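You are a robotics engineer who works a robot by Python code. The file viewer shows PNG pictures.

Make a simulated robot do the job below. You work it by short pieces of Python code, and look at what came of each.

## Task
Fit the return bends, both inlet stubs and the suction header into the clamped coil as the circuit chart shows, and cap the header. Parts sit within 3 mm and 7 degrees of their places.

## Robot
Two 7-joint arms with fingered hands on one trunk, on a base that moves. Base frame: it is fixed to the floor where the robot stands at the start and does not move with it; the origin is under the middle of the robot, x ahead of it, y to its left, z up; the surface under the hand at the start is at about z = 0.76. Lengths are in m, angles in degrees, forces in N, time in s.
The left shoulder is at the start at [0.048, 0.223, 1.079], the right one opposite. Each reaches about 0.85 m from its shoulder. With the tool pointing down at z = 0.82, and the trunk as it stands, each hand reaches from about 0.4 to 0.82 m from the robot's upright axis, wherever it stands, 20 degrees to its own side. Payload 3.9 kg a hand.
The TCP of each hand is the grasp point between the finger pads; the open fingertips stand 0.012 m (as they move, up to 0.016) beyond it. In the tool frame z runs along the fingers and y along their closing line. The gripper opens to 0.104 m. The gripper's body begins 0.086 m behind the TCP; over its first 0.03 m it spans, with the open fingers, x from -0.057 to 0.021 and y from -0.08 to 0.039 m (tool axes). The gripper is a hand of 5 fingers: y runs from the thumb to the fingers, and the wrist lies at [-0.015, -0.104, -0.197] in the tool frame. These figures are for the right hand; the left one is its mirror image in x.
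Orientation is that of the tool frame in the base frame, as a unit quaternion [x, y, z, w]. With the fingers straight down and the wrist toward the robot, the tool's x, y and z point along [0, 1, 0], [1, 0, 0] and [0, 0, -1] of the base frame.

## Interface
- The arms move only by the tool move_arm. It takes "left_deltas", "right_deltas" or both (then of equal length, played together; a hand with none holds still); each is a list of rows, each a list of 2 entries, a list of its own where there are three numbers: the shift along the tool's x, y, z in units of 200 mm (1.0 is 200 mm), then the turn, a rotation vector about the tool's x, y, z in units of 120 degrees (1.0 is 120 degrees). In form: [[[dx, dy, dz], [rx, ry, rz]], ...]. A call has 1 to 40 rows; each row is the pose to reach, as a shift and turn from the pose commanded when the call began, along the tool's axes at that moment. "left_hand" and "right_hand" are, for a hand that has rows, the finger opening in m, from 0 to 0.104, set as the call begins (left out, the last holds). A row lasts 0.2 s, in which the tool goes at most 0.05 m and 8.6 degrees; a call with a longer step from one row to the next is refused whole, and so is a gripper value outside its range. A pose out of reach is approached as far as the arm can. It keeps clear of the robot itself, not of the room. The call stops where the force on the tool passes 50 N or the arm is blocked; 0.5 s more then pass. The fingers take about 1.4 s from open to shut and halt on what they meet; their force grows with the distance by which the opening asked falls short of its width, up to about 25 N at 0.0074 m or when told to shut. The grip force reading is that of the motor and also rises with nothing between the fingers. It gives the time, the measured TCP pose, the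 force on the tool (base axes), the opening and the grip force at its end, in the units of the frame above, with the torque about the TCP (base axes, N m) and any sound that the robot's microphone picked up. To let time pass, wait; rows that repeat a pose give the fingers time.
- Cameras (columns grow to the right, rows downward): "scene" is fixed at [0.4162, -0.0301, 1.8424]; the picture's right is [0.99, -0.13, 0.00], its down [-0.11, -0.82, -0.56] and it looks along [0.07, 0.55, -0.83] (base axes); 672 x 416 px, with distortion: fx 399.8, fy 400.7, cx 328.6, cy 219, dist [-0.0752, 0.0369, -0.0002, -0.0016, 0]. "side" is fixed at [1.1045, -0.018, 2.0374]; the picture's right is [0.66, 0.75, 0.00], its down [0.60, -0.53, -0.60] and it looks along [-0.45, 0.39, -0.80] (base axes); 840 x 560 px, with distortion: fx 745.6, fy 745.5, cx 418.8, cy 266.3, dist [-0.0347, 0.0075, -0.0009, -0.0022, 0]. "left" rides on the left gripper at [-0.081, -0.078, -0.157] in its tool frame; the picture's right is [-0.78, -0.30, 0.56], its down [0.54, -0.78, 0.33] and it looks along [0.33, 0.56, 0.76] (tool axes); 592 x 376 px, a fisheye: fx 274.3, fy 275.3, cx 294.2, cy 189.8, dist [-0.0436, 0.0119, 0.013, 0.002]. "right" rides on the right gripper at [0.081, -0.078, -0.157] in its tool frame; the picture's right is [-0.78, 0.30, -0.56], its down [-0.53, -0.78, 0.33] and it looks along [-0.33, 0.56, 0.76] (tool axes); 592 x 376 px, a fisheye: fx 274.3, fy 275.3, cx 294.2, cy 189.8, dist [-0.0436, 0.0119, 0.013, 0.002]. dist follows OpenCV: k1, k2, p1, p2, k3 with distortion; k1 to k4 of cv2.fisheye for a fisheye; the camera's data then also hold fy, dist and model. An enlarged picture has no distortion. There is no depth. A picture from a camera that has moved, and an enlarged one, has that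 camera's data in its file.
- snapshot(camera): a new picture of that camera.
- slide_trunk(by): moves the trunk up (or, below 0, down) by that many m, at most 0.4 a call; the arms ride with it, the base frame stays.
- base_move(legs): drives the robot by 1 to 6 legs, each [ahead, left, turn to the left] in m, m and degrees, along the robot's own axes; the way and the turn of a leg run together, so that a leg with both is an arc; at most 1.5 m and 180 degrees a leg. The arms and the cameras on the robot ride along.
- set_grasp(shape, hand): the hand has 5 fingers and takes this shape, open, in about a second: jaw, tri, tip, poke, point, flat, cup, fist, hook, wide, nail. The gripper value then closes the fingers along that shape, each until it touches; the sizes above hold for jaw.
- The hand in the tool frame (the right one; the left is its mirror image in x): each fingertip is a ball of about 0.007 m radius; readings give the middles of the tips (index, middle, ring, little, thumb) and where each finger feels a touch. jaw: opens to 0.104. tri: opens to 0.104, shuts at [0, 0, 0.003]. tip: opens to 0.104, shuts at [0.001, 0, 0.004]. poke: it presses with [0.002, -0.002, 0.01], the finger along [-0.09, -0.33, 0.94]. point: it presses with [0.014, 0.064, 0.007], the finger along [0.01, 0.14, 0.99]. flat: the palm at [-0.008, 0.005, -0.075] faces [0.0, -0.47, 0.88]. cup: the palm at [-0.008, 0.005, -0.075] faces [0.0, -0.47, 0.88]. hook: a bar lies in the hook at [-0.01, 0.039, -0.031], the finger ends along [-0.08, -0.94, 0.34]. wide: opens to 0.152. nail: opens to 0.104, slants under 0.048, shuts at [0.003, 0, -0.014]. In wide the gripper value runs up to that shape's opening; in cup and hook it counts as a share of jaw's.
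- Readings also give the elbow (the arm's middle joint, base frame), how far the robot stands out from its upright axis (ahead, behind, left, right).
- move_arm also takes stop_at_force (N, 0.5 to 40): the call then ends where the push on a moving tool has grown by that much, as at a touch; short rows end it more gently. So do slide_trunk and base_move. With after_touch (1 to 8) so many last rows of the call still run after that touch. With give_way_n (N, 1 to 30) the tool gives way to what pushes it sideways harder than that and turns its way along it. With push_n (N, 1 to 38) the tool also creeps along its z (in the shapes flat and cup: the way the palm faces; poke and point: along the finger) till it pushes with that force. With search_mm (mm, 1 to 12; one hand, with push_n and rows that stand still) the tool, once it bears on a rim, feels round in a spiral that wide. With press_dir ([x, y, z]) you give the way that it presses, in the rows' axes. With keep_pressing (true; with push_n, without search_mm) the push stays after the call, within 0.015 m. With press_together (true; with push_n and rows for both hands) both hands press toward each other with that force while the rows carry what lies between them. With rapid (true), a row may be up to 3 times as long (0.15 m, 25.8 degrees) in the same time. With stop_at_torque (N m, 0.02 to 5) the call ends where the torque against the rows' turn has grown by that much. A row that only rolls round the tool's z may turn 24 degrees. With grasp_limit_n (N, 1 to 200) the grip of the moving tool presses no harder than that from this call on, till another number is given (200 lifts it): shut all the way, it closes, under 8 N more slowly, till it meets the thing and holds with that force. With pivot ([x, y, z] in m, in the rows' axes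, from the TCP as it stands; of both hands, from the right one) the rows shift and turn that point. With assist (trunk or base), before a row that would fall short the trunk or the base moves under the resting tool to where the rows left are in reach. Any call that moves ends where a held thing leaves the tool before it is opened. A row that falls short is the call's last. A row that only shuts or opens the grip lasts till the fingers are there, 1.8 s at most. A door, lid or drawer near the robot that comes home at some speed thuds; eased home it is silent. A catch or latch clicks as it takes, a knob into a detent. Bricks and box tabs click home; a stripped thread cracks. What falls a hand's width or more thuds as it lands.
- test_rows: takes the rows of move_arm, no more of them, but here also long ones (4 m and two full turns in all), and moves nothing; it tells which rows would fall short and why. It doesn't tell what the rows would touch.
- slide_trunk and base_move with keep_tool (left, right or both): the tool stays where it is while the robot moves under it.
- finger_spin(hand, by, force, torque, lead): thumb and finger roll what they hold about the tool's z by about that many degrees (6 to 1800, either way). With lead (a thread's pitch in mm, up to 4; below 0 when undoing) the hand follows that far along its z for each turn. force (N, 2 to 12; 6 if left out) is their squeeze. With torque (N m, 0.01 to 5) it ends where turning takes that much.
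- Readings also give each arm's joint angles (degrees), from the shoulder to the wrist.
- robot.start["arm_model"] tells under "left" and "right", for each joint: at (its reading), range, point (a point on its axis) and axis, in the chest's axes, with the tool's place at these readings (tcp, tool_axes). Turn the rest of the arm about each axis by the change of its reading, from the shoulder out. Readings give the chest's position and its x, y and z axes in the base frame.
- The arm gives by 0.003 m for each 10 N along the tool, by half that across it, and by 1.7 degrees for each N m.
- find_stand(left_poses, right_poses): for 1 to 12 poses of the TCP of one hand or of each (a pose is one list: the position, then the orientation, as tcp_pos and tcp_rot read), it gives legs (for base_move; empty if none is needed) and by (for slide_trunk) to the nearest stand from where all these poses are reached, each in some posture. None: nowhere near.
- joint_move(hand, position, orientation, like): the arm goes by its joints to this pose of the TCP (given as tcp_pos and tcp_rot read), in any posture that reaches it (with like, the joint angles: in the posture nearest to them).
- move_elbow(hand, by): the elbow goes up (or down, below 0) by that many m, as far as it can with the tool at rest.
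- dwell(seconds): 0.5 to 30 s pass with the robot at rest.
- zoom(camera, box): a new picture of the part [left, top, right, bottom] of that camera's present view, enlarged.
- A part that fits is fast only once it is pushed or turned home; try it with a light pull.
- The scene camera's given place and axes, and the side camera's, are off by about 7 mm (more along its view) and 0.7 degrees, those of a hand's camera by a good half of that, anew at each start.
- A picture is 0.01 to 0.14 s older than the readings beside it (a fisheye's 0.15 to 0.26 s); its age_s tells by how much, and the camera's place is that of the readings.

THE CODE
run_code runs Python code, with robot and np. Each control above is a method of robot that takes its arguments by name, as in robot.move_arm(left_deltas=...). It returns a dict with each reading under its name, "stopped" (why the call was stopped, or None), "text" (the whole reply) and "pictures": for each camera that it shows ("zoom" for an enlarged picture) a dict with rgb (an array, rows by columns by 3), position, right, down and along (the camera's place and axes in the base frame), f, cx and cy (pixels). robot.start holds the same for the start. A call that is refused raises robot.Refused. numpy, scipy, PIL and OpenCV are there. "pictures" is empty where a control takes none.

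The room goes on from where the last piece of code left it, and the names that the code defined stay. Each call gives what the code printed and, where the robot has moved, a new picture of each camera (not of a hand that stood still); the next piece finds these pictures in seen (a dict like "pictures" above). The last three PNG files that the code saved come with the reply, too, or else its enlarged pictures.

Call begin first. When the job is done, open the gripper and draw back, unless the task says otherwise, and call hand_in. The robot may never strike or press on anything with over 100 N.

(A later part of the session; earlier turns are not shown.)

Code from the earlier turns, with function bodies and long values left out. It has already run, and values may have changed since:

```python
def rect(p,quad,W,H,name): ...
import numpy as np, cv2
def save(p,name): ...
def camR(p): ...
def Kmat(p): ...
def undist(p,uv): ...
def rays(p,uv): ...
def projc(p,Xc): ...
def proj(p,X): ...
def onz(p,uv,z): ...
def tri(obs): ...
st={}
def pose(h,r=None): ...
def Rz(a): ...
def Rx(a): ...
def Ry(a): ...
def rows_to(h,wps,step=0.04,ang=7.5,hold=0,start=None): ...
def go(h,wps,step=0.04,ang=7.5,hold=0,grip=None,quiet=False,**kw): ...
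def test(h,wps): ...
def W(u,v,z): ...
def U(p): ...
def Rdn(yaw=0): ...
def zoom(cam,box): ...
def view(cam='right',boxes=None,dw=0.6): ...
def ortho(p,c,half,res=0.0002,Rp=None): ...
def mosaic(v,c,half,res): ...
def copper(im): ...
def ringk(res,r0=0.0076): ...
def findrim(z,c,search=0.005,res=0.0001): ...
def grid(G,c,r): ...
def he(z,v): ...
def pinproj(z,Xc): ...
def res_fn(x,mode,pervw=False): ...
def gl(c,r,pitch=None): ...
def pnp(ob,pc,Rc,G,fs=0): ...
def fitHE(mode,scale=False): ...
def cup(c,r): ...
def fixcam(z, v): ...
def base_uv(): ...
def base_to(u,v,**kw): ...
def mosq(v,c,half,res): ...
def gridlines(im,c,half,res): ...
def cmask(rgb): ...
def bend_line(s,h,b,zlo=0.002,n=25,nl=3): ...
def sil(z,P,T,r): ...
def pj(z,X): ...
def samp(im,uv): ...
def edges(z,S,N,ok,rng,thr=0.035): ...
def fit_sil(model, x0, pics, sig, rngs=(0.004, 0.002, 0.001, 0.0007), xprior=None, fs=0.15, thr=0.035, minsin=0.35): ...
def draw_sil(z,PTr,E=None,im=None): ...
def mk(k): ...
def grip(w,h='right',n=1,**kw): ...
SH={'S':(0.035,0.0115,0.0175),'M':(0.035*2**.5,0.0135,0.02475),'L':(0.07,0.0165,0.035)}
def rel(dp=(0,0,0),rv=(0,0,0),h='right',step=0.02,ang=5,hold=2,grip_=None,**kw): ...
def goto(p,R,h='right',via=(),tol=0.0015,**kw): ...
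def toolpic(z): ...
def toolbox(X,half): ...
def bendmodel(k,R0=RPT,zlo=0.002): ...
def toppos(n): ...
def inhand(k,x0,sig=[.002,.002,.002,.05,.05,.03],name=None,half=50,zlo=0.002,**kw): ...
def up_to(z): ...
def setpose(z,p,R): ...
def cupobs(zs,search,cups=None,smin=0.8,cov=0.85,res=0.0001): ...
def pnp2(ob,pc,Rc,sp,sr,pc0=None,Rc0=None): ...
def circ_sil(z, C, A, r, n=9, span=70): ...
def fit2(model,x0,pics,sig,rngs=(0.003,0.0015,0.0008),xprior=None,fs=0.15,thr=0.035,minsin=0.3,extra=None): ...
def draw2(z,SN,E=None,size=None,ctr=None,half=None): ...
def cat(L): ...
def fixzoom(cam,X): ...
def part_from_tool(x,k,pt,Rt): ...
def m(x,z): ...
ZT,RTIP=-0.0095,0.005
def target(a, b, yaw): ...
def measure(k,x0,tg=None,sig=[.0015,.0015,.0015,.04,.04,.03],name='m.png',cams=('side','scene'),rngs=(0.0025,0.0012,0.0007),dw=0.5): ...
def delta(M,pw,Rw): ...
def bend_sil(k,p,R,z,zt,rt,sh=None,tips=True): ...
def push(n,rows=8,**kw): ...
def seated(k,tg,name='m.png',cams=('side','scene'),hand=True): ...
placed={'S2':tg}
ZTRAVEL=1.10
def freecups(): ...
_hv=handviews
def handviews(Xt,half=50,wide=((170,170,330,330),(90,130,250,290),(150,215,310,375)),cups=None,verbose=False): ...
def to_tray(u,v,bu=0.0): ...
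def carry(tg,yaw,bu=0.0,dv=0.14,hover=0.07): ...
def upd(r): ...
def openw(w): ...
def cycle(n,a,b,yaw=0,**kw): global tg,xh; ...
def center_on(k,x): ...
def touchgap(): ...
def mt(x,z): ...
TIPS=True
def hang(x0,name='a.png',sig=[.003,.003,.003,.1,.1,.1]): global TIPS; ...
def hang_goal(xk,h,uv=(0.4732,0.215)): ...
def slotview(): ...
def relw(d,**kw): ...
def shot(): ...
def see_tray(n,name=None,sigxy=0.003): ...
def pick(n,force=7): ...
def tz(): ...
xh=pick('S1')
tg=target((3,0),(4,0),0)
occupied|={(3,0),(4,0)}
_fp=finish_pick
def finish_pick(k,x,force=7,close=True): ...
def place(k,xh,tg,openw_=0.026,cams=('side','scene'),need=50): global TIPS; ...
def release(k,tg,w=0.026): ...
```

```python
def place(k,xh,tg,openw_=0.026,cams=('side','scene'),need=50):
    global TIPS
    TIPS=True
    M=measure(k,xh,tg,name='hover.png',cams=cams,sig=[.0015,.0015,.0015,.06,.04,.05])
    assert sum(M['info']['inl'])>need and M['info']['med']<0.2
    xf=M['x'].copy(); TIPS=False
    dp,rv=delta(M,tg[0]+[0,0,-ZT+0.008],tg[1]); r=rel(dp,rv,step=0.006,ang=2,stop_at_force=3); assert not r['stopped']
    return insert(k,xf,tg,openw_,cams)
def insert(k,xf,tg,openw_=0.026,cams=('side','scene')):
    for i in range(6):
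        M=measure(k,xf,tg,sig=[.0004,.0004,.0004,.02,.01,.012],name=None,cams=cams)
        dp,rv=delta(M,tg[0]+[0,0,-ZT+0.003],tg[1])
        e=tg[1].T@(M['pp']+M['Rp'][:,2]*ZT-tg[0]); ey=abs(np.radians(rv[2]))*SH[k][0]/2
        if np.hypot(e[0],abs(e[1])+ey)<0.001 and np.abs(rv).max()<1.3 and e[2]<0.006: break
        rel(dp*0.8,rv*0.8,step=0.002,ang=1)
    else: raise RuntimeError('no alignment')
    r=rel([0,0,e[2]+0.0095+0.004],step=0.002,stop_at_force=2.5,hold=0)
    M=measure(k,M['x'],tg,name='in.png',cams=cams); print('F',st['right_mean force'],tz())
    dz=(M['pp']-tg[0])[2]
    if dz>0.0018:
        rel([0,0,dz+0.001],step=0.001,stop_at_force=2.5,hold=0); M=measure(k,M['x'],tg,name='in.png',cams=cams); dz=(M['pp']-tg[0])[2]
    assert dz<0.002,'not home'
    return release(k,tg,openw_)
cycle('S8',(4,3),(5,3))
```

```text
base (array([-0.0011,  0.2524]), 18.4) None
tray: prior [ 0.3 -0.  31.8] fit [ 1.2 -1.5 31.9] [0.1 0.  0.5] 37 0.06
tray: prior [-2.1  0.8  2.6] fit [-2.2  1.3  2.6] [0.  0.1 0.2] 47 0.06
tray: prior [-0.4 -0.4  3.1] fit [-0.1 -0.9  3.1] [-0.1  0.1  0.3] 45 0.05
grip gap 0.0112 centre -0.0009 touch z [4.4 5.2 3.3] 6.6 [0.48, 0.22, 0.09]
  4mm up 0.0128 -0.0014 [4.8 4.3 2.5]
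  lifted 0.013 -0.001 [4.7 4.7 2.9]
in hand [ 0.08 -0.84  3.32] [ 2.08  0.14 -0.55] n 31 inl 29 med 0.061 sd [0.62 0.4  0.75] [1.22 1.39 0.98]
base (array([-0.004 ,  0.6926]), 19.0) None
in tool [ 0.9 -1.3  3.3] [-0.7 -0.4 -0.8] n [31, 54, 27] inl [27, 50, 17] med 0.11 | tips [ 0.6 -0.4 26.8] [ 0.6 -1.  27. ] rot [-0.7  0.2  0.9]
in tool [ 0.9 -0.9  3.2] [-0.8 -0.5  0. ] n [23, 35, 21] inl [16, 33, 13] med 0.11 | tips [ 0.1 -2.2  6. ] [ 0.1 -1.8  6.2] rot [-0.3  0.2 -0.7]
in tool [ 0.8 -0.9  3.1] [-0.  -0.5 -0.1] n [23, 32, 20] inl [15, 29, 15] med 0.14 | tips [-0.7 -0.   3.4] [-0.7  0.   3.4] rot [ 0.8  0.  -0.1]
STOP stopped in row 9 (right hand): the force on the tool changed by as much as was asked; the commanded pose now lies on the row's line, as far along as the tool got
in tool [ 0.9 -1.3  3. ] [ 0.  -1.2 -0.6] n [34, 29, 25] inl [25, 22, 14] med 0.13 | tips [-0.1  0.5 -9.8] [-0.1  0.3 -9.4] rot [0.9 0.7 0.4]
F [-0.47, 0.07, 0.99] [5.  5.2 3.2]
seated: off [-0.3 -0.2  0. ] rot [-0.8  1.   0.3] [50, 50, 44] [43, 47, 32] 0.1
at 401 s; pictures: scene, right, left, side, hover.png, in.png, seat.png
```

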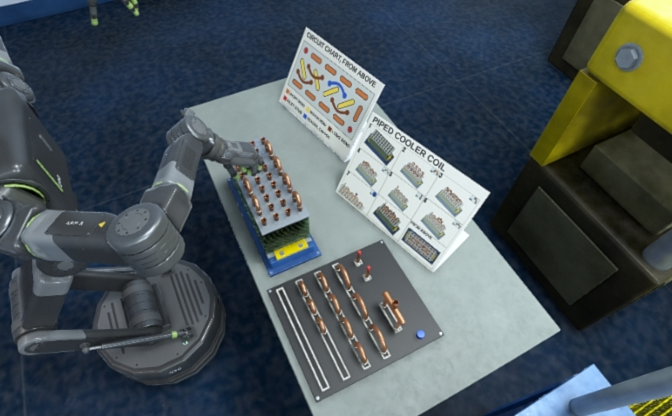

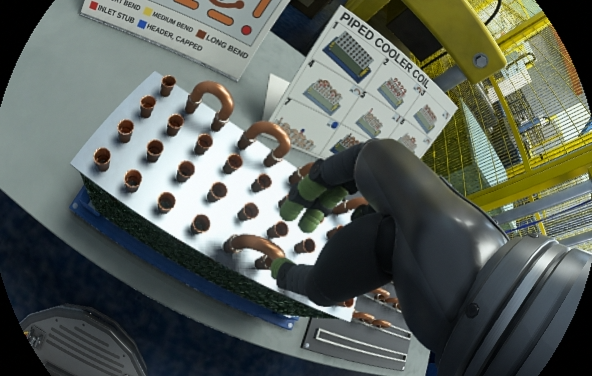

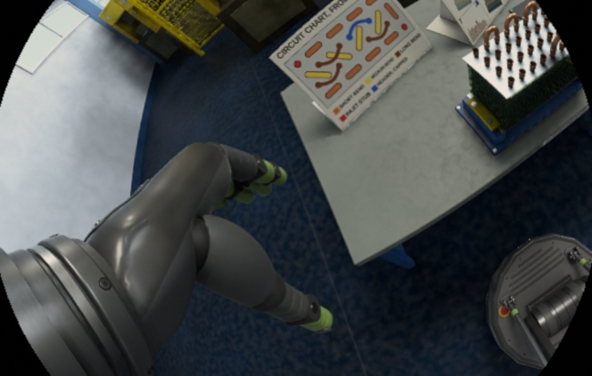

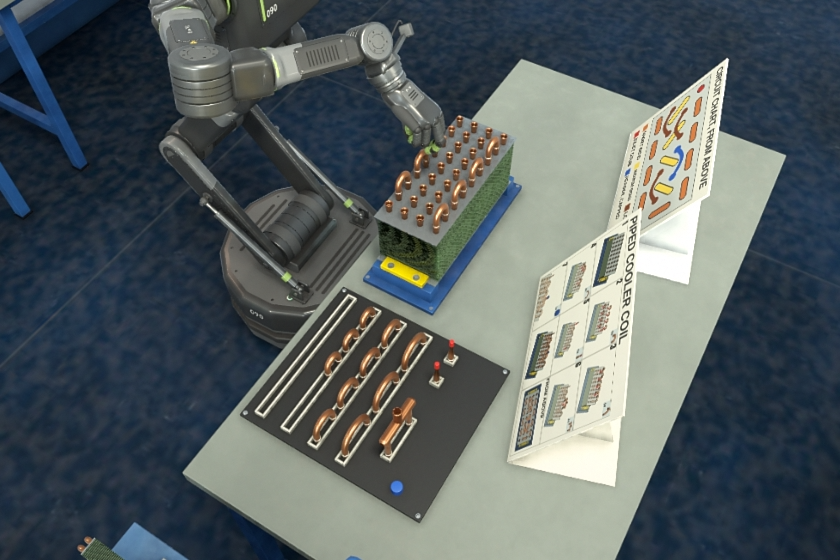

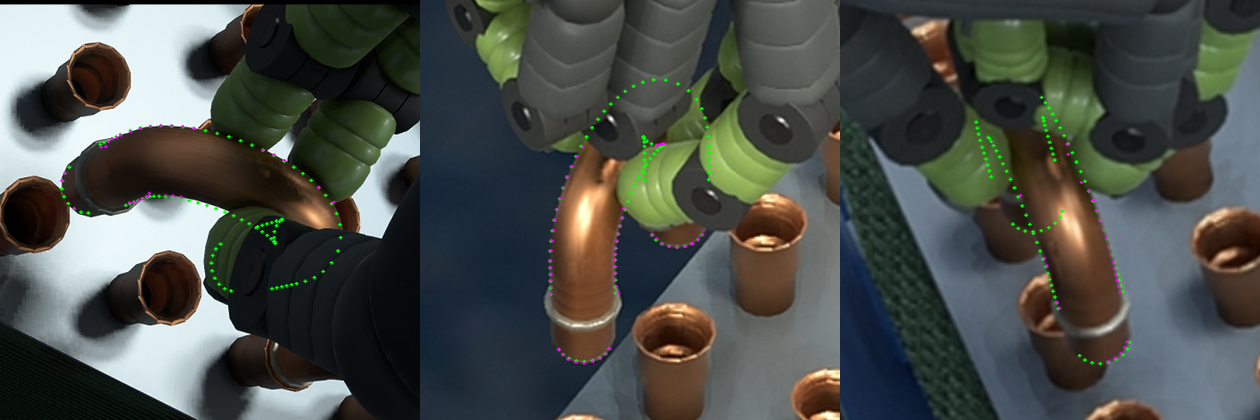

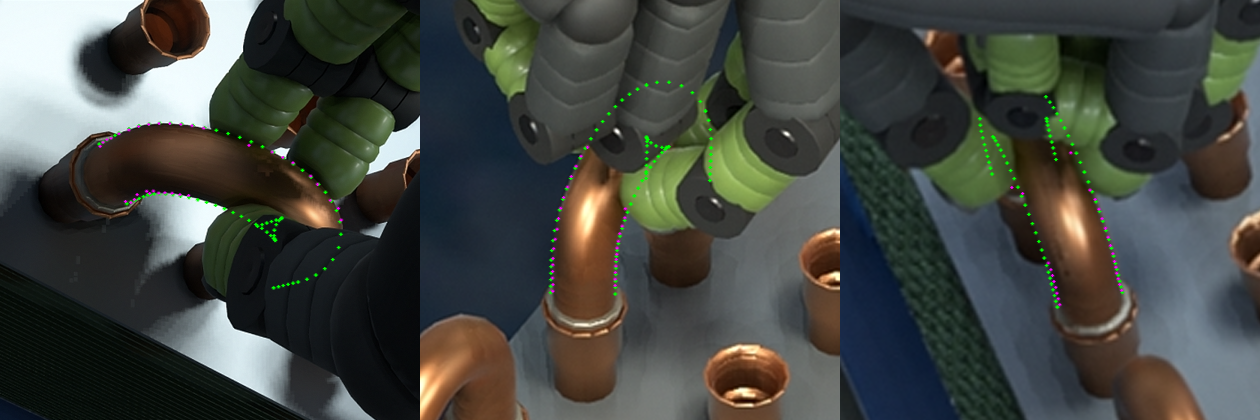

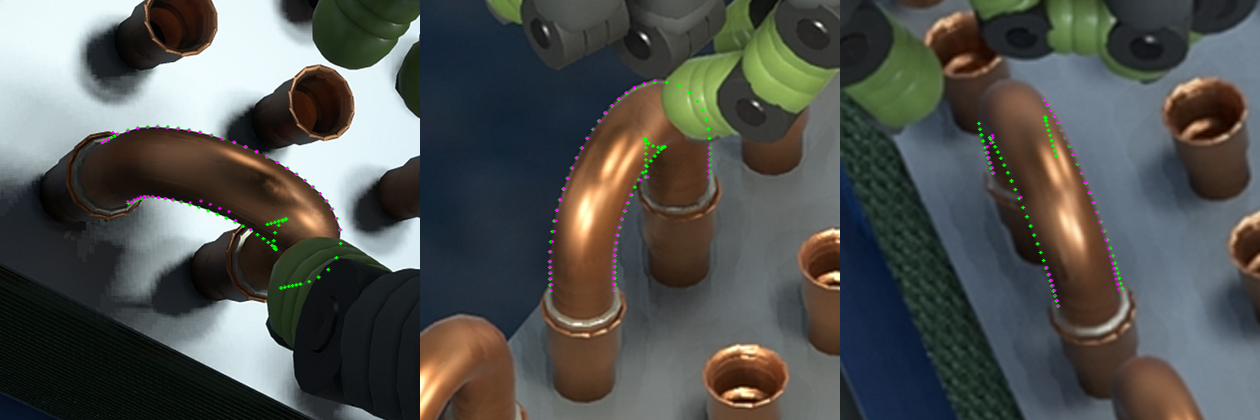

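```python
cycle('S7',(2,3),(3,3))
import os
for f in('pick.png','hover.png','in.png'): os.remove(f)
```

```text
base (array([0.0041, 0.3043]), 18.5) None
tray: prior [-0.5  0.3 30.6] fit [-0.9  0.1 30.6] [-0.3 -0.1 -0.1] 34 0.04
tray: prior [-0.3 -0.5  2.4] fit [-0.   0.2  2.4] [-0.2 -0.1  0.1] 44 0.07
grip gap 0.0130 centre -0.0011 touch z [4.8 5.3 2.7] 7.0 [0.69, 0.33, 0.55]
  4mm up 0.0124 -0.0008 [4.7 5.3 2.8]
  lifted 0.0129 -0.0016 [4.2 5.2 2.4]
in hand [-0.23 -1.28  2.24] [-1.34  0.59 -1.67] n 33 inl 30 med 0.088 sd [0.63 0.4  0.75] [1.02 1.45 0.94]
base (array([-0.0066,  0.7602]), 19.0) None
in tool [ 0.7 -1.3  1.4] [ 1.   0.9 -3.2] n [26, 55, 29] inl [22, 47, 16] med 0.09 | tips [ 1.5  3.2 28.8] [ 1.6  1.3 28.3] rot [ 0.9 -0.8  3.1]
in tool [ 1.1 -0.6  1.3] [ 0.9  1.2 -0.4] n [25, 35, 24] inl [18, 30, 15] med 0.11 | tips [ 2.  -0.   9.2] [2.1 1.8 8.8] rot [ 0.1 -0.7 -3. ]
in tool [ 1.3 -0.7  1.2] [ 1.3  1.3 -0.6] n [21, 36, 23] inl [18, 31, 14] med 0.11 | tips [0.2 0.  3.4] [0.2 0.2 3.4] rot [ 0.4 -0.1 -0.3]
STOP stopped in row 9 (right hand): the force on the tool changed by as much as was asked; the commanded pose now lies on the row's line, as far along as the tool got
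in tool [ 0.9 -1.3  2.1] [-0.8 -0.1 -1. ] n [32, 39, 29] inl [20, 35, 16] med 0.15 | tips [ -1.   -0.9 -10.8] [ -1.  -1. -10.] rot [-1.6  1.3  0.2]
F [0.27, 0.22, -0.01] [4.3 3.6 2.9]
seated: off [-0.7 -0.4  0.1] rot [-0.9  2.9  0.9] [43, 48, 41] [32, 43, 27] 0.12
at 438 s; pictures: scene, right, left, side, seat.png
```

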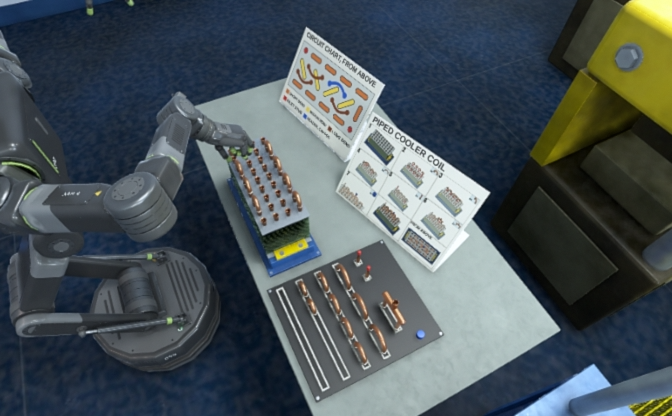

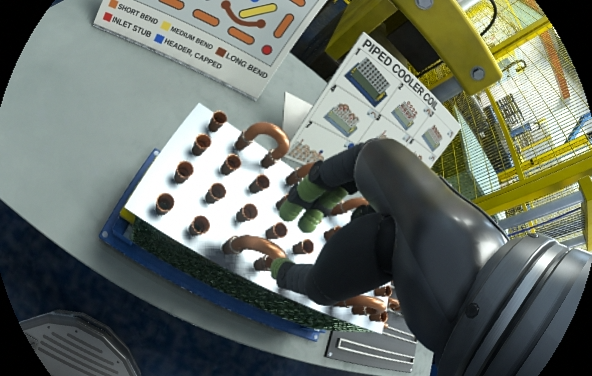

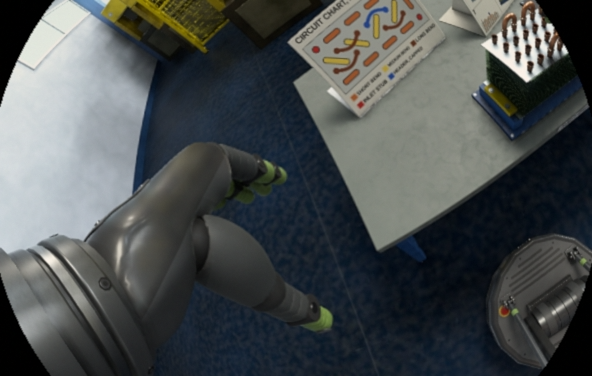

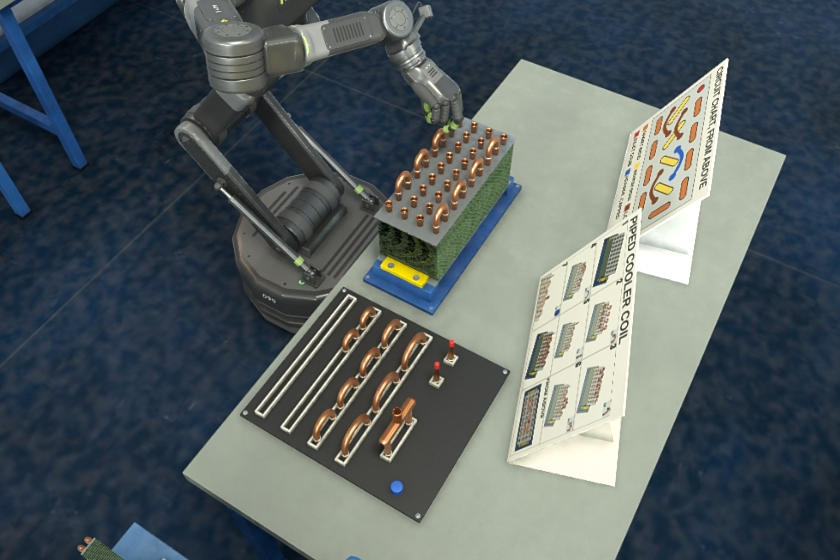

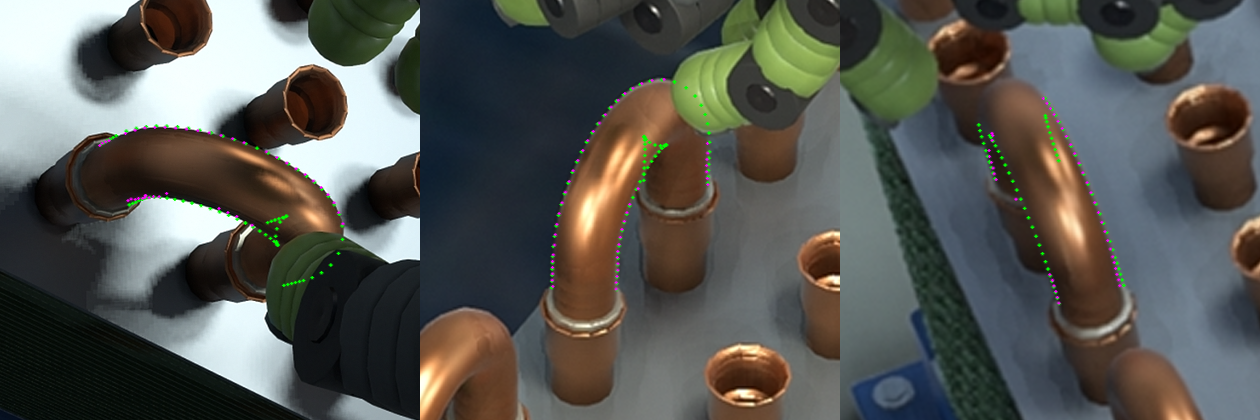

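```python
def handviews(Xt,half=50,wide=((170,170,330,330),(90,130,250,290),(150,215,310,375),(170,90,330,250)),cups=None,verbose=True):
    return _hv(Xt,half,wide,freecups() if cups is None else cups,verbose)
def tidy():
    for f in('pick.png','hover.png','in.png'):
        if os.path.exists(f): os.remove(f)
cycle('S6',(0,3),(1,3)); tidy()
```

```text
base (array([-0.0004,  0.3673]), 17.6) None
Traceback (most recent call last):
  File "code61", line 7, in <module>
    cycle('S6',(0,3),(1,3)); tidy()
    ~~~~~^^^^^^^^^^^^^^^^^^
  File "code42", line 4, in cycle
    xh=pick(n); tg=target(a,b,yaw); carry(tg,yaw,**kw)
  File "code55", line 18, in pick
    openw(0.03)
    ~~~~~^^^^^^
  File "code40", line 13, in openw
    raise RuntimeError('fingers did not open '+str(st['right_gripper_width']))
RuntimeError: fingers did not open 0.0258
at 450 s; pictures: scene, right, left, side
```

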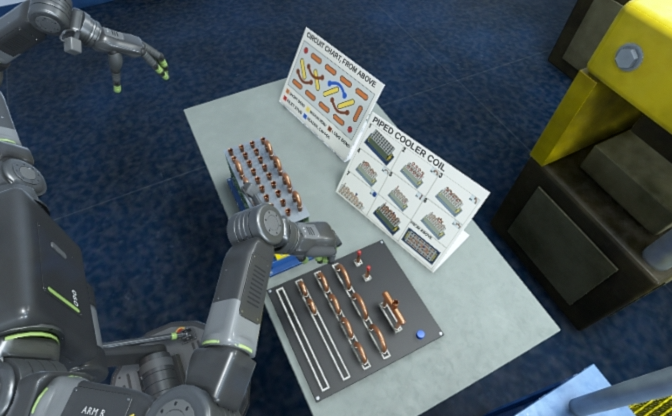

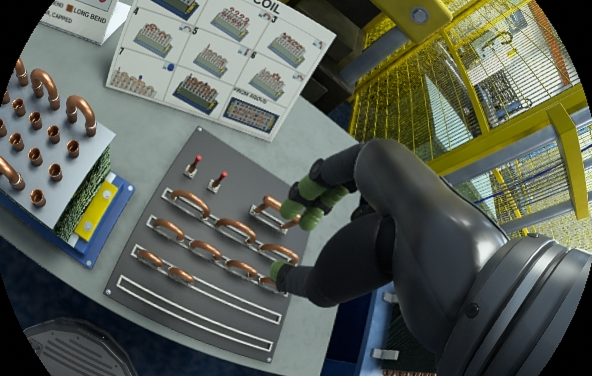

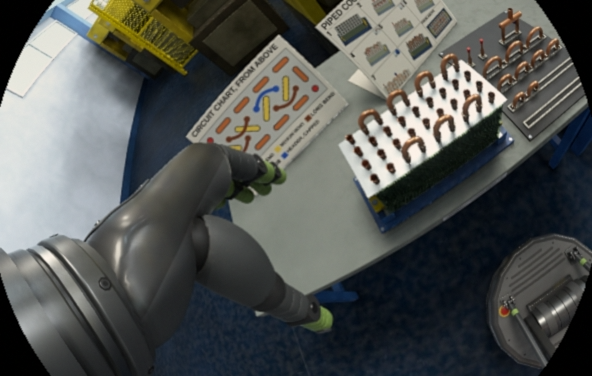

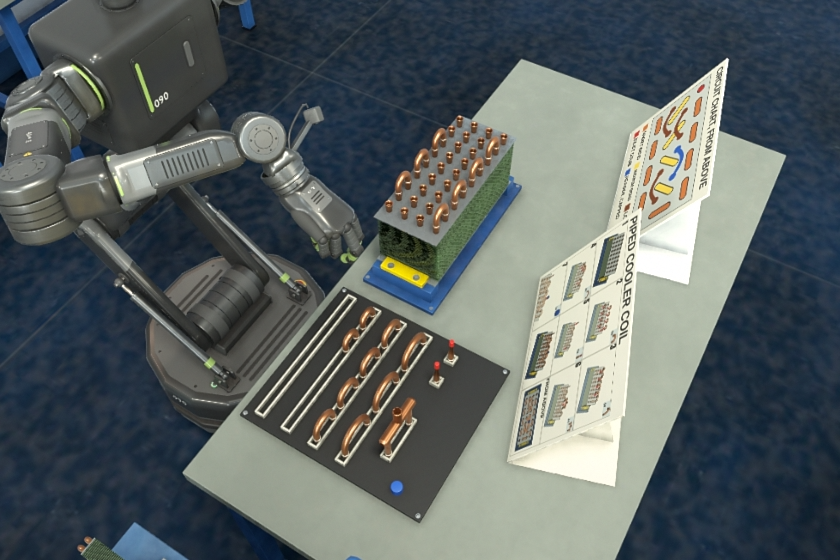

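```python
grip(0.04); grip(0.032); print(st['right_gripper_width'],st['right_fingertips'])
def openw(w):
    for i in range(3):
        grip(w+0.004*i); upd(robot.dwell(seconds=0.5))
        if st['right_gripper_width']>w-0.0035 and st['right_gripper_width']<w+0.01: return
    raise RuntimeError('fingers did not open '+str(st['right_gripper_width']))
cycle('S6',(0,3),(1,3)); tidy()
```

```text
0.0322 [[0.0081, 0.0226, 0.0038], [-0.0088, 0.0234, 0.0036], [-0.0253, -0.0071, -0.0554], [-0.0359, -0.0081, -0.0611], [0.0, -0.0232, 0.003]]
tray: prior [-1.5  0.3 29.7] fit [-0.5  0.3 29.7] [-0.1  0.1  0.2] 34 0.05
tray: prior [-0.9 -0.   1.6] fit [-0.5  0.3  1.7] [-0.1  0.  -0.2] 45 0.06
tray: prior [ 0.1 -0.4  2.6] fit [ 1.1 -0.4  2.7] [-0.1  0.1 -0.2] 44 0.06
grip gap 0.0115 centre 0.0000 touch z [4.4 3.8 2.8] 7.2 [0.5, -0.07, 0.13]
  4mm up 0.0106 -0.0002 [4.9 4.1 4.2]
  lifted 0.0125 -0.0005 [5.2 3.4 2.1]
in hand [ 0.75 -0.69  3.06] [ 1.27 -1.09 -0.01] n 36 inl 32 med 0.049 sd [0.57 0.37 0.72] [0.95 1.32 0.81]
base (array([-0.0043,  0.849 ]), 17.7) None
pnp n 13 res 0.04 tcp-reading [ 0.1  0.2 -1.8] [-0.13  0.09 -0.03]
in tool [ 0.3 -1.   3.7] [ 2.2 -0.4 -1.8] n [19, 51, 39] inl [17, 46, 22] med 0.08 | tips [ 0.1  3.3 26.7] [ 0.1  2.3 27. ] rot [1.9 0.6 1.7]
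pnp n 9 res 0.035 tcp-reading [-0.5 -0.6  0.3] [-0.12  0.07 -0.01]
in tool [ 1.2 -1.   3.3] [3.3 0.1 0.2] n [25, 32, 27] inl [20, 30, 15] med 0.11 | tips [ 0.4 -1.8  9.1] [ 0.4 -0.5  8.8] rot [ 1.2 -0.5 -2.1]
pnp n 8 res 0.042 tcp-reading [-1.  -0.9  0. ] [ 0.01  0.   -0.06]
in tool [ 1.1 -1.   3.5] [ 2.9  0.1 -1.2] n [20, 32, 23] inl [15, 29, 18] med 0.06 | tips [-0.2  0.5  3. ] [-0.2 -0.   3. ] rot [-0.1 -0.1  0.8]
STOP stopped in row 9 (right hand): the force on the tool changed by as much as was asked; the commanded pose now lies on the row's line, as far along as the tool got
pnp n 5 res 0.033 tcp-reading [ 0.5 -1.1 -0. ] [ 0.03 -0.   -0.15]
in tool [ 2.  -1.4  2.6] [ 4.2 -1.  -1.2] n [29, 37, 24] inl [20, 31, 17] med 0.12 | tips [-0.5  0.4 -8.4] [-0.4 -0.2 -7.8] rot [1.2 1.  0.9]
F [-0.05, 0.4, 0.76] [4.  5.3 2.9]
seated: off [-0.6 -0.4  0.1] rot [-0.4  1.9  0. ] [42, 48, 39] [27, 47, 23] 0.1
at 486 s; pictures: scene, right, left, side, seat.png
```

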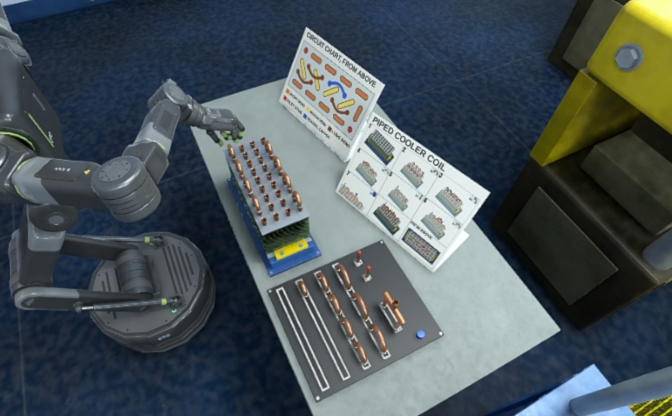

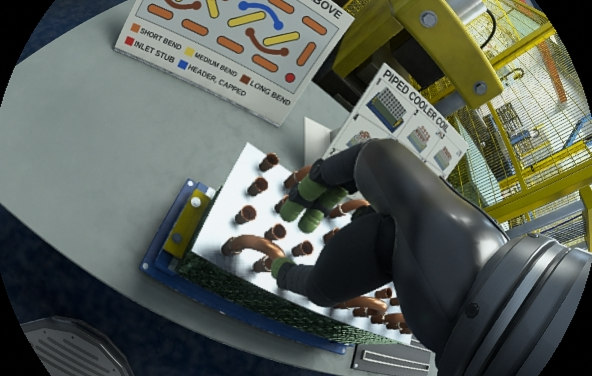

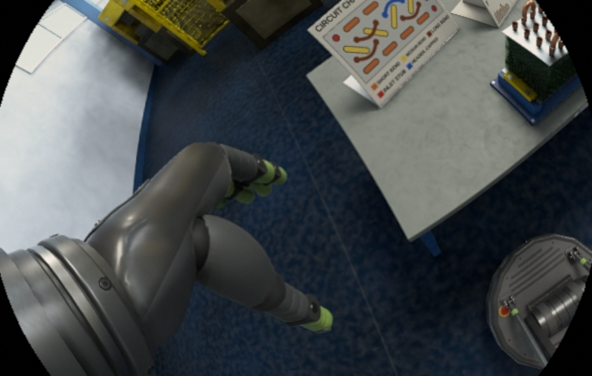

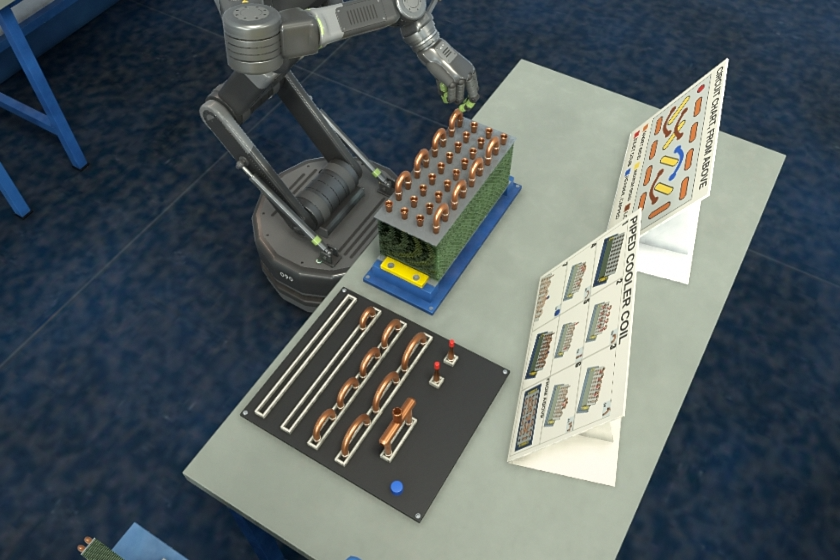

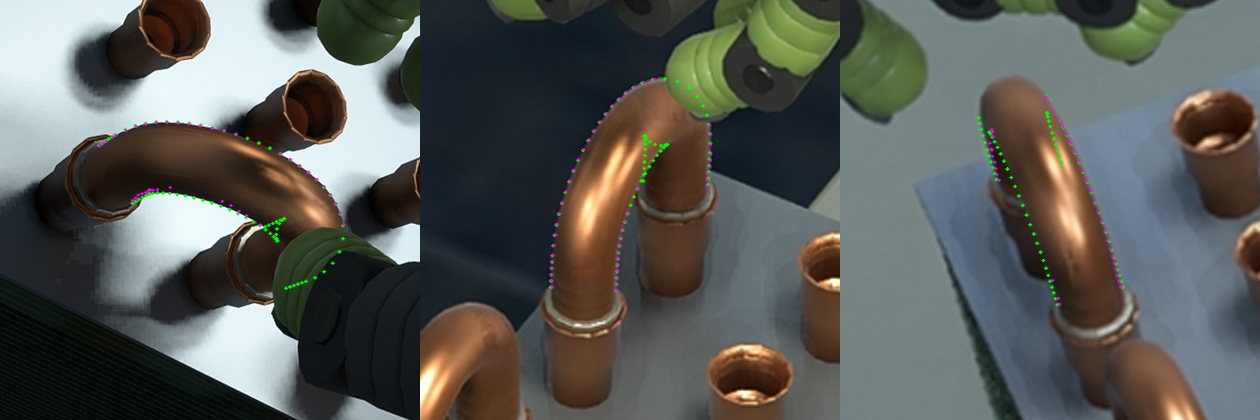

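```python
p,R=pose('right'); goto(np.r_[p[:2],ZTRAVEL],Rdn(0),tol=0.01)
(b0,b1),h=base_uv()
for yaw,u in((-90,0.55),(-45,0.55),(45,0.55)):
    for dv in(0.08,0.14,0.2,0.26):
        P=W(u,b1-dv,ZTRAVEL)
        print(yaw,dv,test('right',[(P,Rdn(0)),(P,Rdn(yaw)),(P-[0,0,0.115],Rdn(yaw))]).split('\n')[0][:150])
```

```text
-90 0.08 every row is in reach
-90 0.14 every row is in reach
-90 0.2 every row is in reach
-90 0.26 every row is in reach
-45 0.08 every row is in reach
-45 0.14 every row is in reach
-45 0.2 every row is in reach
-45 0.26 every row is in reach
45 0.08 every row is in reach
45 0.14 right hand would fall short: row 4, 5, 6 (row 4: joint 7 at its end (1 is at the shoulder); short by 0.002 m and 4.0 degrees; another posture of the a
45 0.2 right hand would fall short: row 4, 5, 6 (row 4: joint 7 at its end (1 is at the shoulder); short by 0.001 m and 10.0 degrees; another posture of the 
45 0.26 right hand would fall short: row 5, 6, 7 (row 5: joint 7 at its end (1 is at the shoulder); short by 0.001 m and 17.0 degrees; another posture of the
at 487 s; pictures: scene, right, side
```

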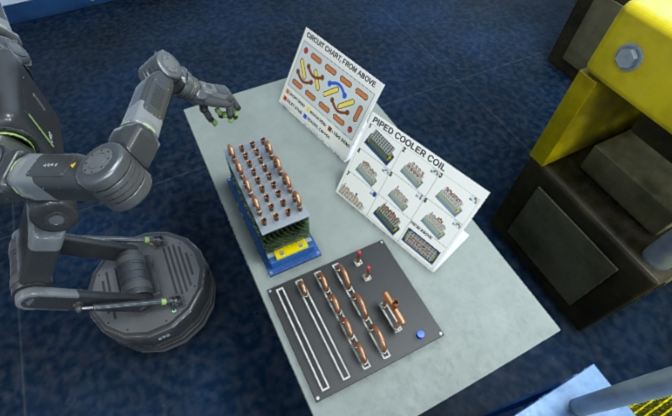

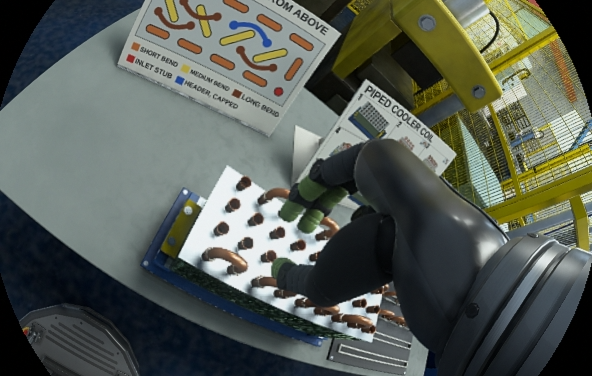

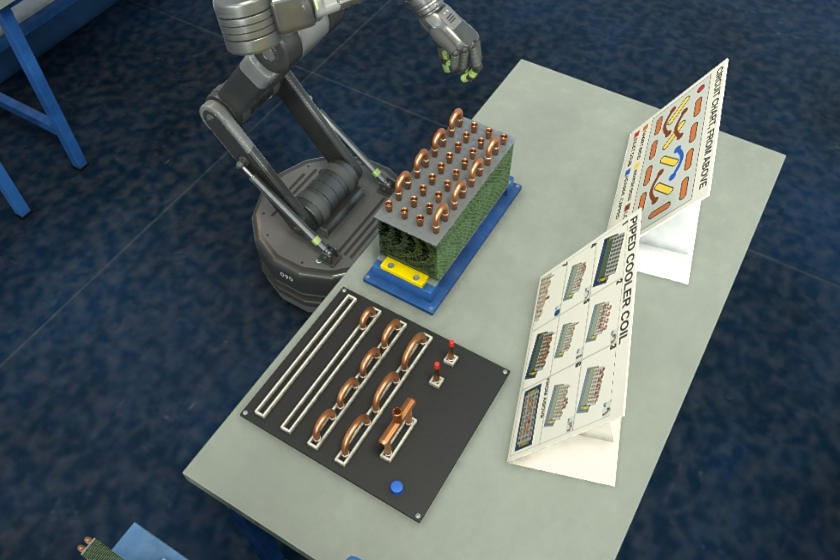

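```python
xh=pick('S5'); tg=target((8,1),(8,2),-90); carry(tg,-90,dv=0.22)
TIPS=True
M=measure('S',xh,tg,name='hover.png',sig=[.0015,.0015,.0015,.06,.04,.05])
```

```text
base (array([0.0019, 0.4363]), 17.3) None
tray: prior [-0.5  0.2 28.8] fit [ 1.   1.  28.9] [0.9 0.2 0.3] 39 0.08
tray: prior [ 0.4 -2.4  4.6] fit [ 0.2 -1.1  4.6] [0.1 0.2 0.2] 42 0.05
tray: prior [-1.1 -1.6  3.3] fit [-0.5  0.1  3.3] [-0.   0.2  0.3] 42 0.06
tray: prior [-1.1 -1.4  2. ] fit [-0.3 -0.   2.1] [-0.1  0.2  0.2] 42 0.06
grip gap 0.0122 centre -0.0000 touch z [4.3 5.1 2.6] 7.1 [0.02, -0.07, -0.36]
  4mm up 0.0124 0.0002 [4.1 4.7 3.2]
  lifted 0.0115 -0.0004 [3.8 4.4 3.2]
in hand [-0.58 -0.28  2.3 ] [ 0.03 -0.92  1.22] n 35 inl 32 med 0.055 sd [0.6  0.39 0.73] [1.01 1.4  0.83]
base (array([0.0035, 0.6605]), 17.4) None
pnp n 16 res 0.012 tcp-reading [-0.6 -0.8 -0.3] [0.04 0.   0.08]
in tool [-0.2 -0.6  2.3] [4.3 0.9 1.6] n [46, 33, 29] inl [43, 28, 21] med 0.13 | tips [-0.3  2.3 28.5] [-0.3  3.3 28.2] rot [ 4.3 -0.6 -1.6]
at 516 s; pictures: scene, right, left, side, pick.png, hover.png
```

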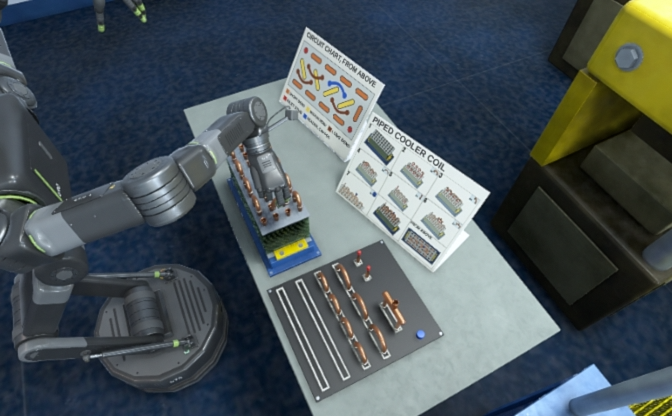

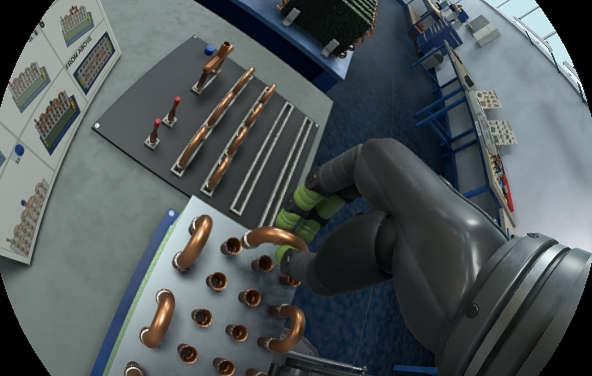

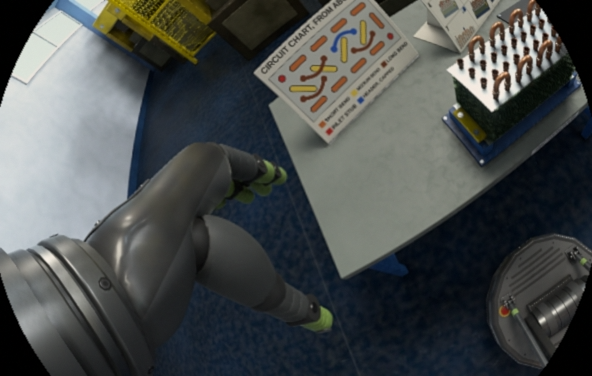

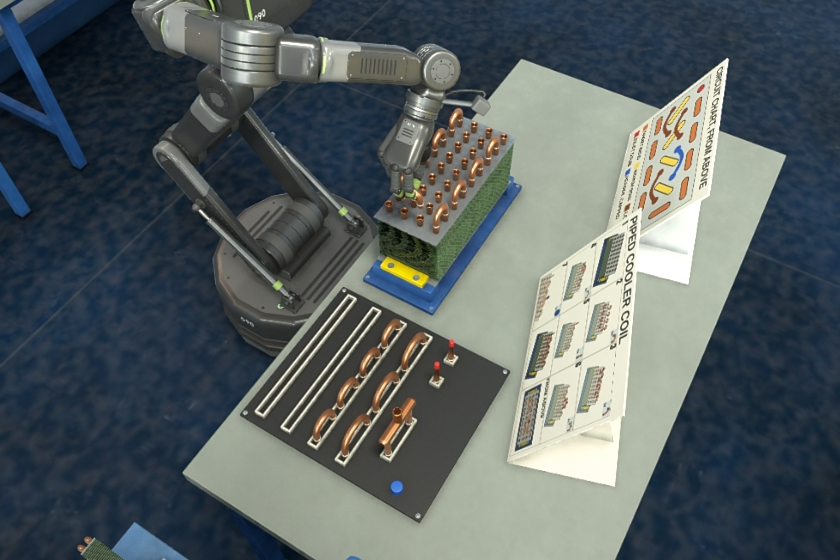

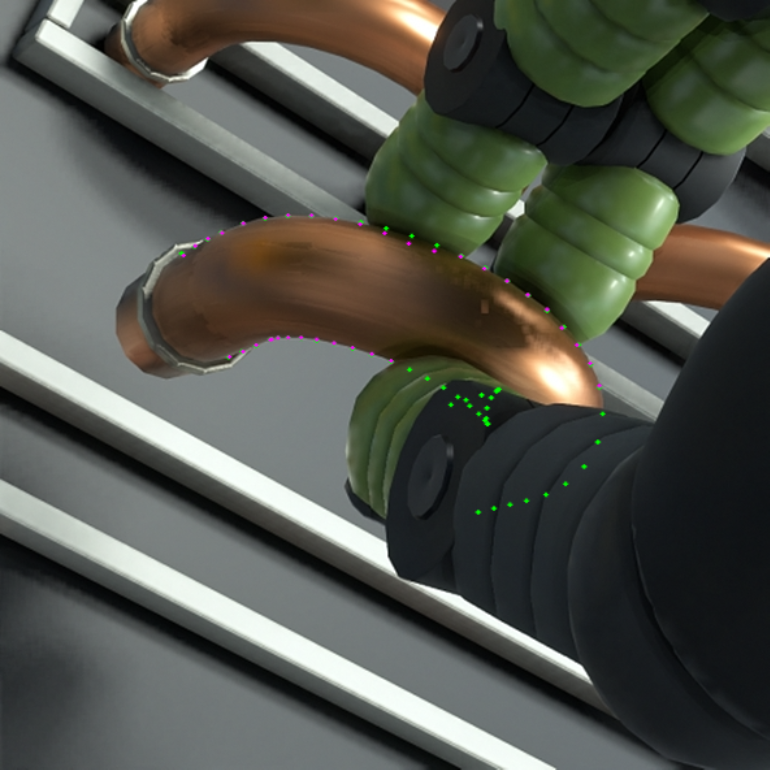

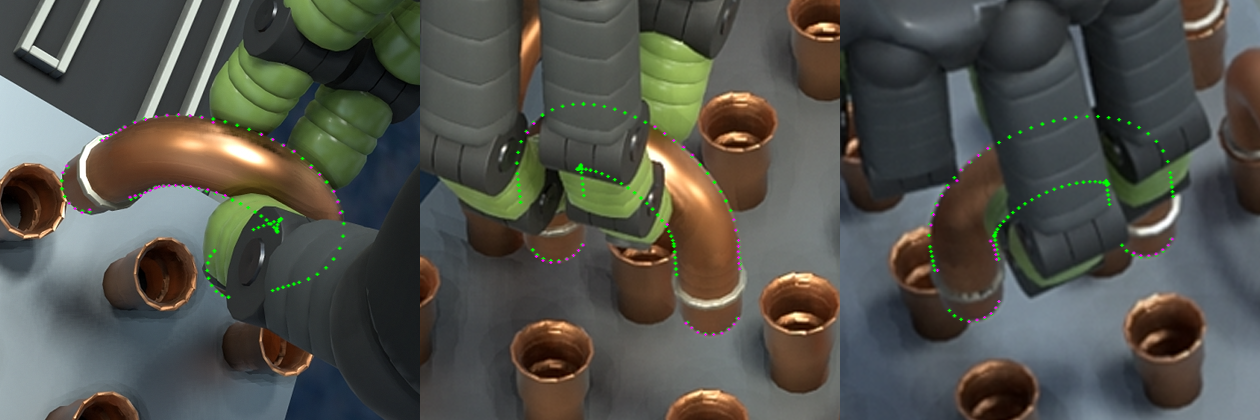

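```python
place('S',M['x'],tg); occupied|={(8,1),(8,2)}; placed['S5']=tg; tidy()
```

```text
pnp n 16 res 0.028 tcp-reading [-0.6 -0.7 -0.2] [ 0.02 -0.04  0.08]
in tool [-0.3 -0.5  2.4] [4.6 1.3 1.7] n [47, 34, 29] inl [44, 26, 22] med 0.14 | tips [-0.2  2.3 28.7] [-0.2  3.4 28. ] rot [ 4.5 -1.1 -1.8]
pnp n 13 res 0.026 tcp-reading [-0.5 -1.  -1.2] [-0.05  0.06  0.01]
in tool [-0.8 -1.   2.1] [4.6 0.8 1.4] n [41, 25, 21] inl [41, 15, 18] med 0.08 | tips [ 0.2  0.5 10.4] [ 0.2  0.5 10.4] rot [ 0.2 -0.   0.1]
pnp n 13 res 0.02 tcp-reading [ 0.4 -0.8 -0.7] [0.05 0.02 0.01]
in tool [-0.8 -1.1  2.1] [4.8 0.8 1.6] n [43, 28, 21] inl [42, 21, 16] med 0.13 | tips [-0.8  0.8  4.6] [-0.8  0.9  4.5] rot [ 0.4 -0.1 -0.1]
pnp n 13 res 0.035 tcp-reading [ 0.2 -1.6 -0.3] [-0.05  0.02  0.02]
in tool [-0.7 -1.   2. ] [4.9 0.8 1.5] n [39, 29, 21] inl [34, 17, 17] med 0.13 | tips [-0.9  0.5  3.6] [-0.9  0.5  3.7] rot [0.  0.3 0. ]
pnp n 12 res 0.032 tcp-reading [ 0.1 -1.6 -0.1] [-0.06  0.    0.  ]
in tool [-0.6 -1.2  2. ] [3.4 0.7 2.9] n [42, 30, 22] inl [35, 21, 11] med 0.16 | tips [-0.9 -1.6  2.9] [-0.9 -0.7  3. ] rot [-1.5  0.2 -1.4]
pnp n 14 res 0.031 tcp-reading [ 1.2 -1.3  0.6] [-0.01 -0.04 -0.03]
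in tool [-0.9 -1.   1.7] [4.7 0.7 1.6] n [43, 29, 21] inl [40, 14, 17] med 0.15 | tips [-0.   1.2  2.8] [-0.   0.6  2.8] rot [ 0.7 -0.   1. ]
pnp n 14 res 0.054 tcp-reading [ 1.2 -1.3  0.7] [0.22 0.03 0.08]
in tool [-1.  -1.   1.8] [4.7 0.6 1.6] n [42, 30, 20] inl [40, 17, 16] med 0.15 | tips [-0.5  1.5  2.1] [-0.5  1.2  2.1] rot [0.6 0.  0.5]
Traceback (most recent call last):
  File "code65", line 1, in <module>
    place('S',M['x'],tg); occupied|={(8,1),(8,2)}; placed['S5']=tg; tidy()
    ~~~~~^^^^^^^^^^^^^^^
  File "code59", line 9, in place
    return insert(k,xf,tg,openw_,cams)
  File "code59", line 17, in insert
    else: raise RuntimeError('no alignment')
          ^^^^^^^^^^^^^^^^^^^^^^^^^^^^^^^^^^
RuntimeError: no alignment
at 527 s; pictures: scene, right, side, hover.png
```

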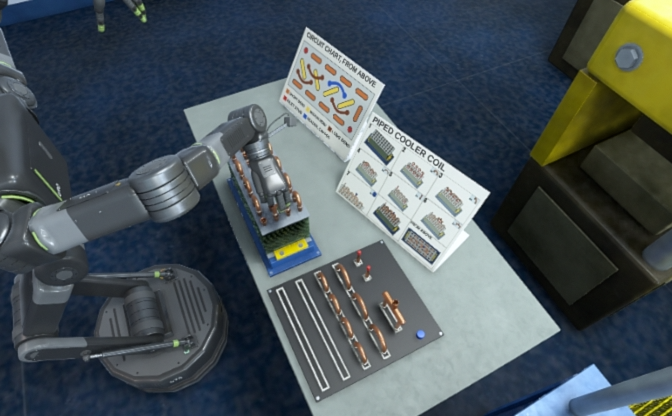

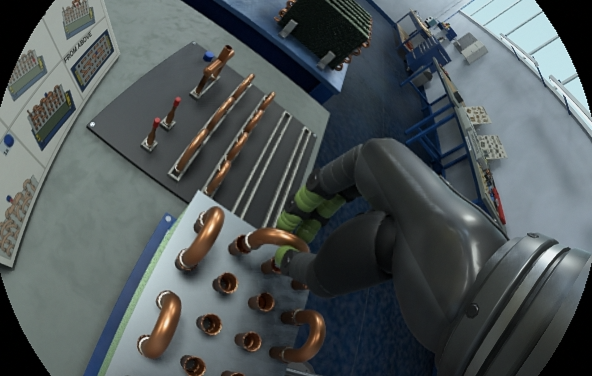

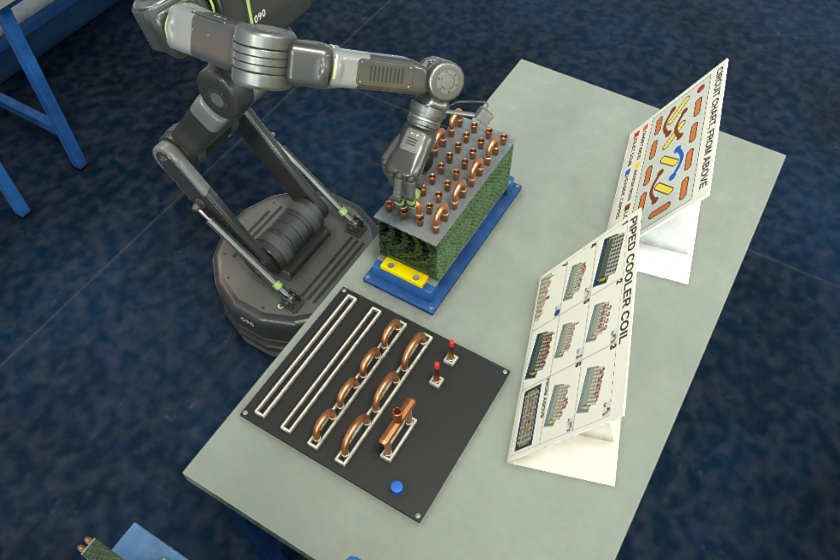

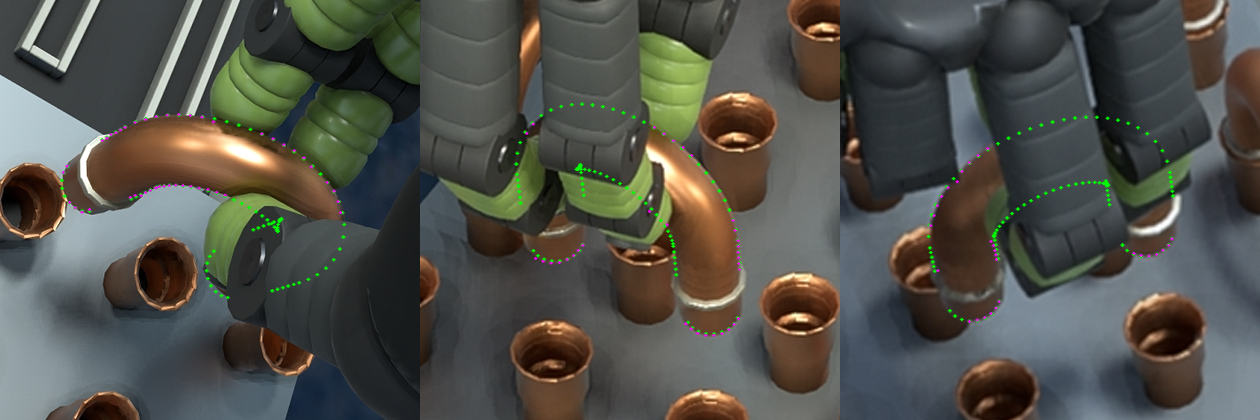

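```python
xf=np.r_[np.array([-0.8,-1.0,1.9])/1000,np.radians([4.7,0.7,1.6])]
insert('S',xf,tg); occupied|={(8,1),(8,2)}; placed['S5']=tg
```

```text
pnp n 12 res 0.032 tcp-reading [-0.6 -1.5  0.1] [0.03 0.07 0.04]
in tool [-1.1 -0.9  1.8] [4.8 0.3 1.3] n [42, 29, 22] inl [38, 24, 13] med 0.12 | tips [-1.4 -0.7  3.5] [-1.4 -0.9  3.9] rot [0.1 0.7 0.2]
pnp n 12 res 0.033 tcp-reading [-0.5 -1.5 -1.1] [0.11 0.04 0.03]
in tool [-1.1 -0.9  1.8] [4.8 0.3 1.3] n [42, 30, 24] inl [38, 21, 15] med 0.14 | tips [-0.2 -0.9  2.7] [-0.2 -1.1  2.9] rot [-0.2  0.3  0.3]
pnp n 12 res 0.026 tcp-reading [ 0.1 -0.8 -0.7] [0.02 0.07 0.06]
in tool [-1.  -1.2  2. ] [ 4.8  0.4 -0.9] n [43, 31, 23] inl [38, 20, 14] med 0.14 | tips [0.2 1.1 3.1] [ 0.2 -0.1  2.9] rot [ 0.1 -0.5  2. ]
pnp n 12 res 0.038 tcp-reading [ 0.2 -1.8 -0.8] [0.09 0.11 0.06]
in tool [-0.2 -1.4  2. ] [4.  1.4 0.2] n [43, 30, 19] inl [37, 28, 5] med 0.17 | tips [ 1.2 -0.6  2.5] [ 1.2 -0.3  2. ] rot [-0.7 -0.9 -0.6]
pnp n 13 res 0.036 tcp-reading [ 0.1 -0.3 -1.3] [ 0.05  0.03 -0.07]
in tool [ 0.2 -1.   2. ] [3.9 1.4 1.1] n [40, 32, 17] inl [36, 24, 12] med 0.11 | tips [ 0.5 -0.7  3.9] [ 0.5 -0.   3.7] rot [-0.4 -0.3 -1.1]
STOP stopped in row 9 (right hand): the force on the tool changed by as much as was asked; the commanded pose now lies on the row's line, as far along as the tool got
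pnp n 13 res 0.055 tcp-reading [ 1.2  0.2 -2. ] [ 0.03  0.07 -0.01]
in tool [ 0.6 -1.4  1.4] [4.9 0.4 0.3] n [42, 29, 21] inl [39, 27, 13] med 0.11 | tips [-0.   0.1 -9.4] [-0.   0.3 -8.9] rot [ 0.6  0.8 -0.3]
F [-0.05, -0.24, 0.62] [3.7 4.4 2.7]
seated: off [-0.1  0.2  0.5] rot [-0.   1.8 -0.6] [52, 66, 48] [47, 57, 29] 0.12
at 539 s; pictures: scene, right, side, in.png, seat.png
```

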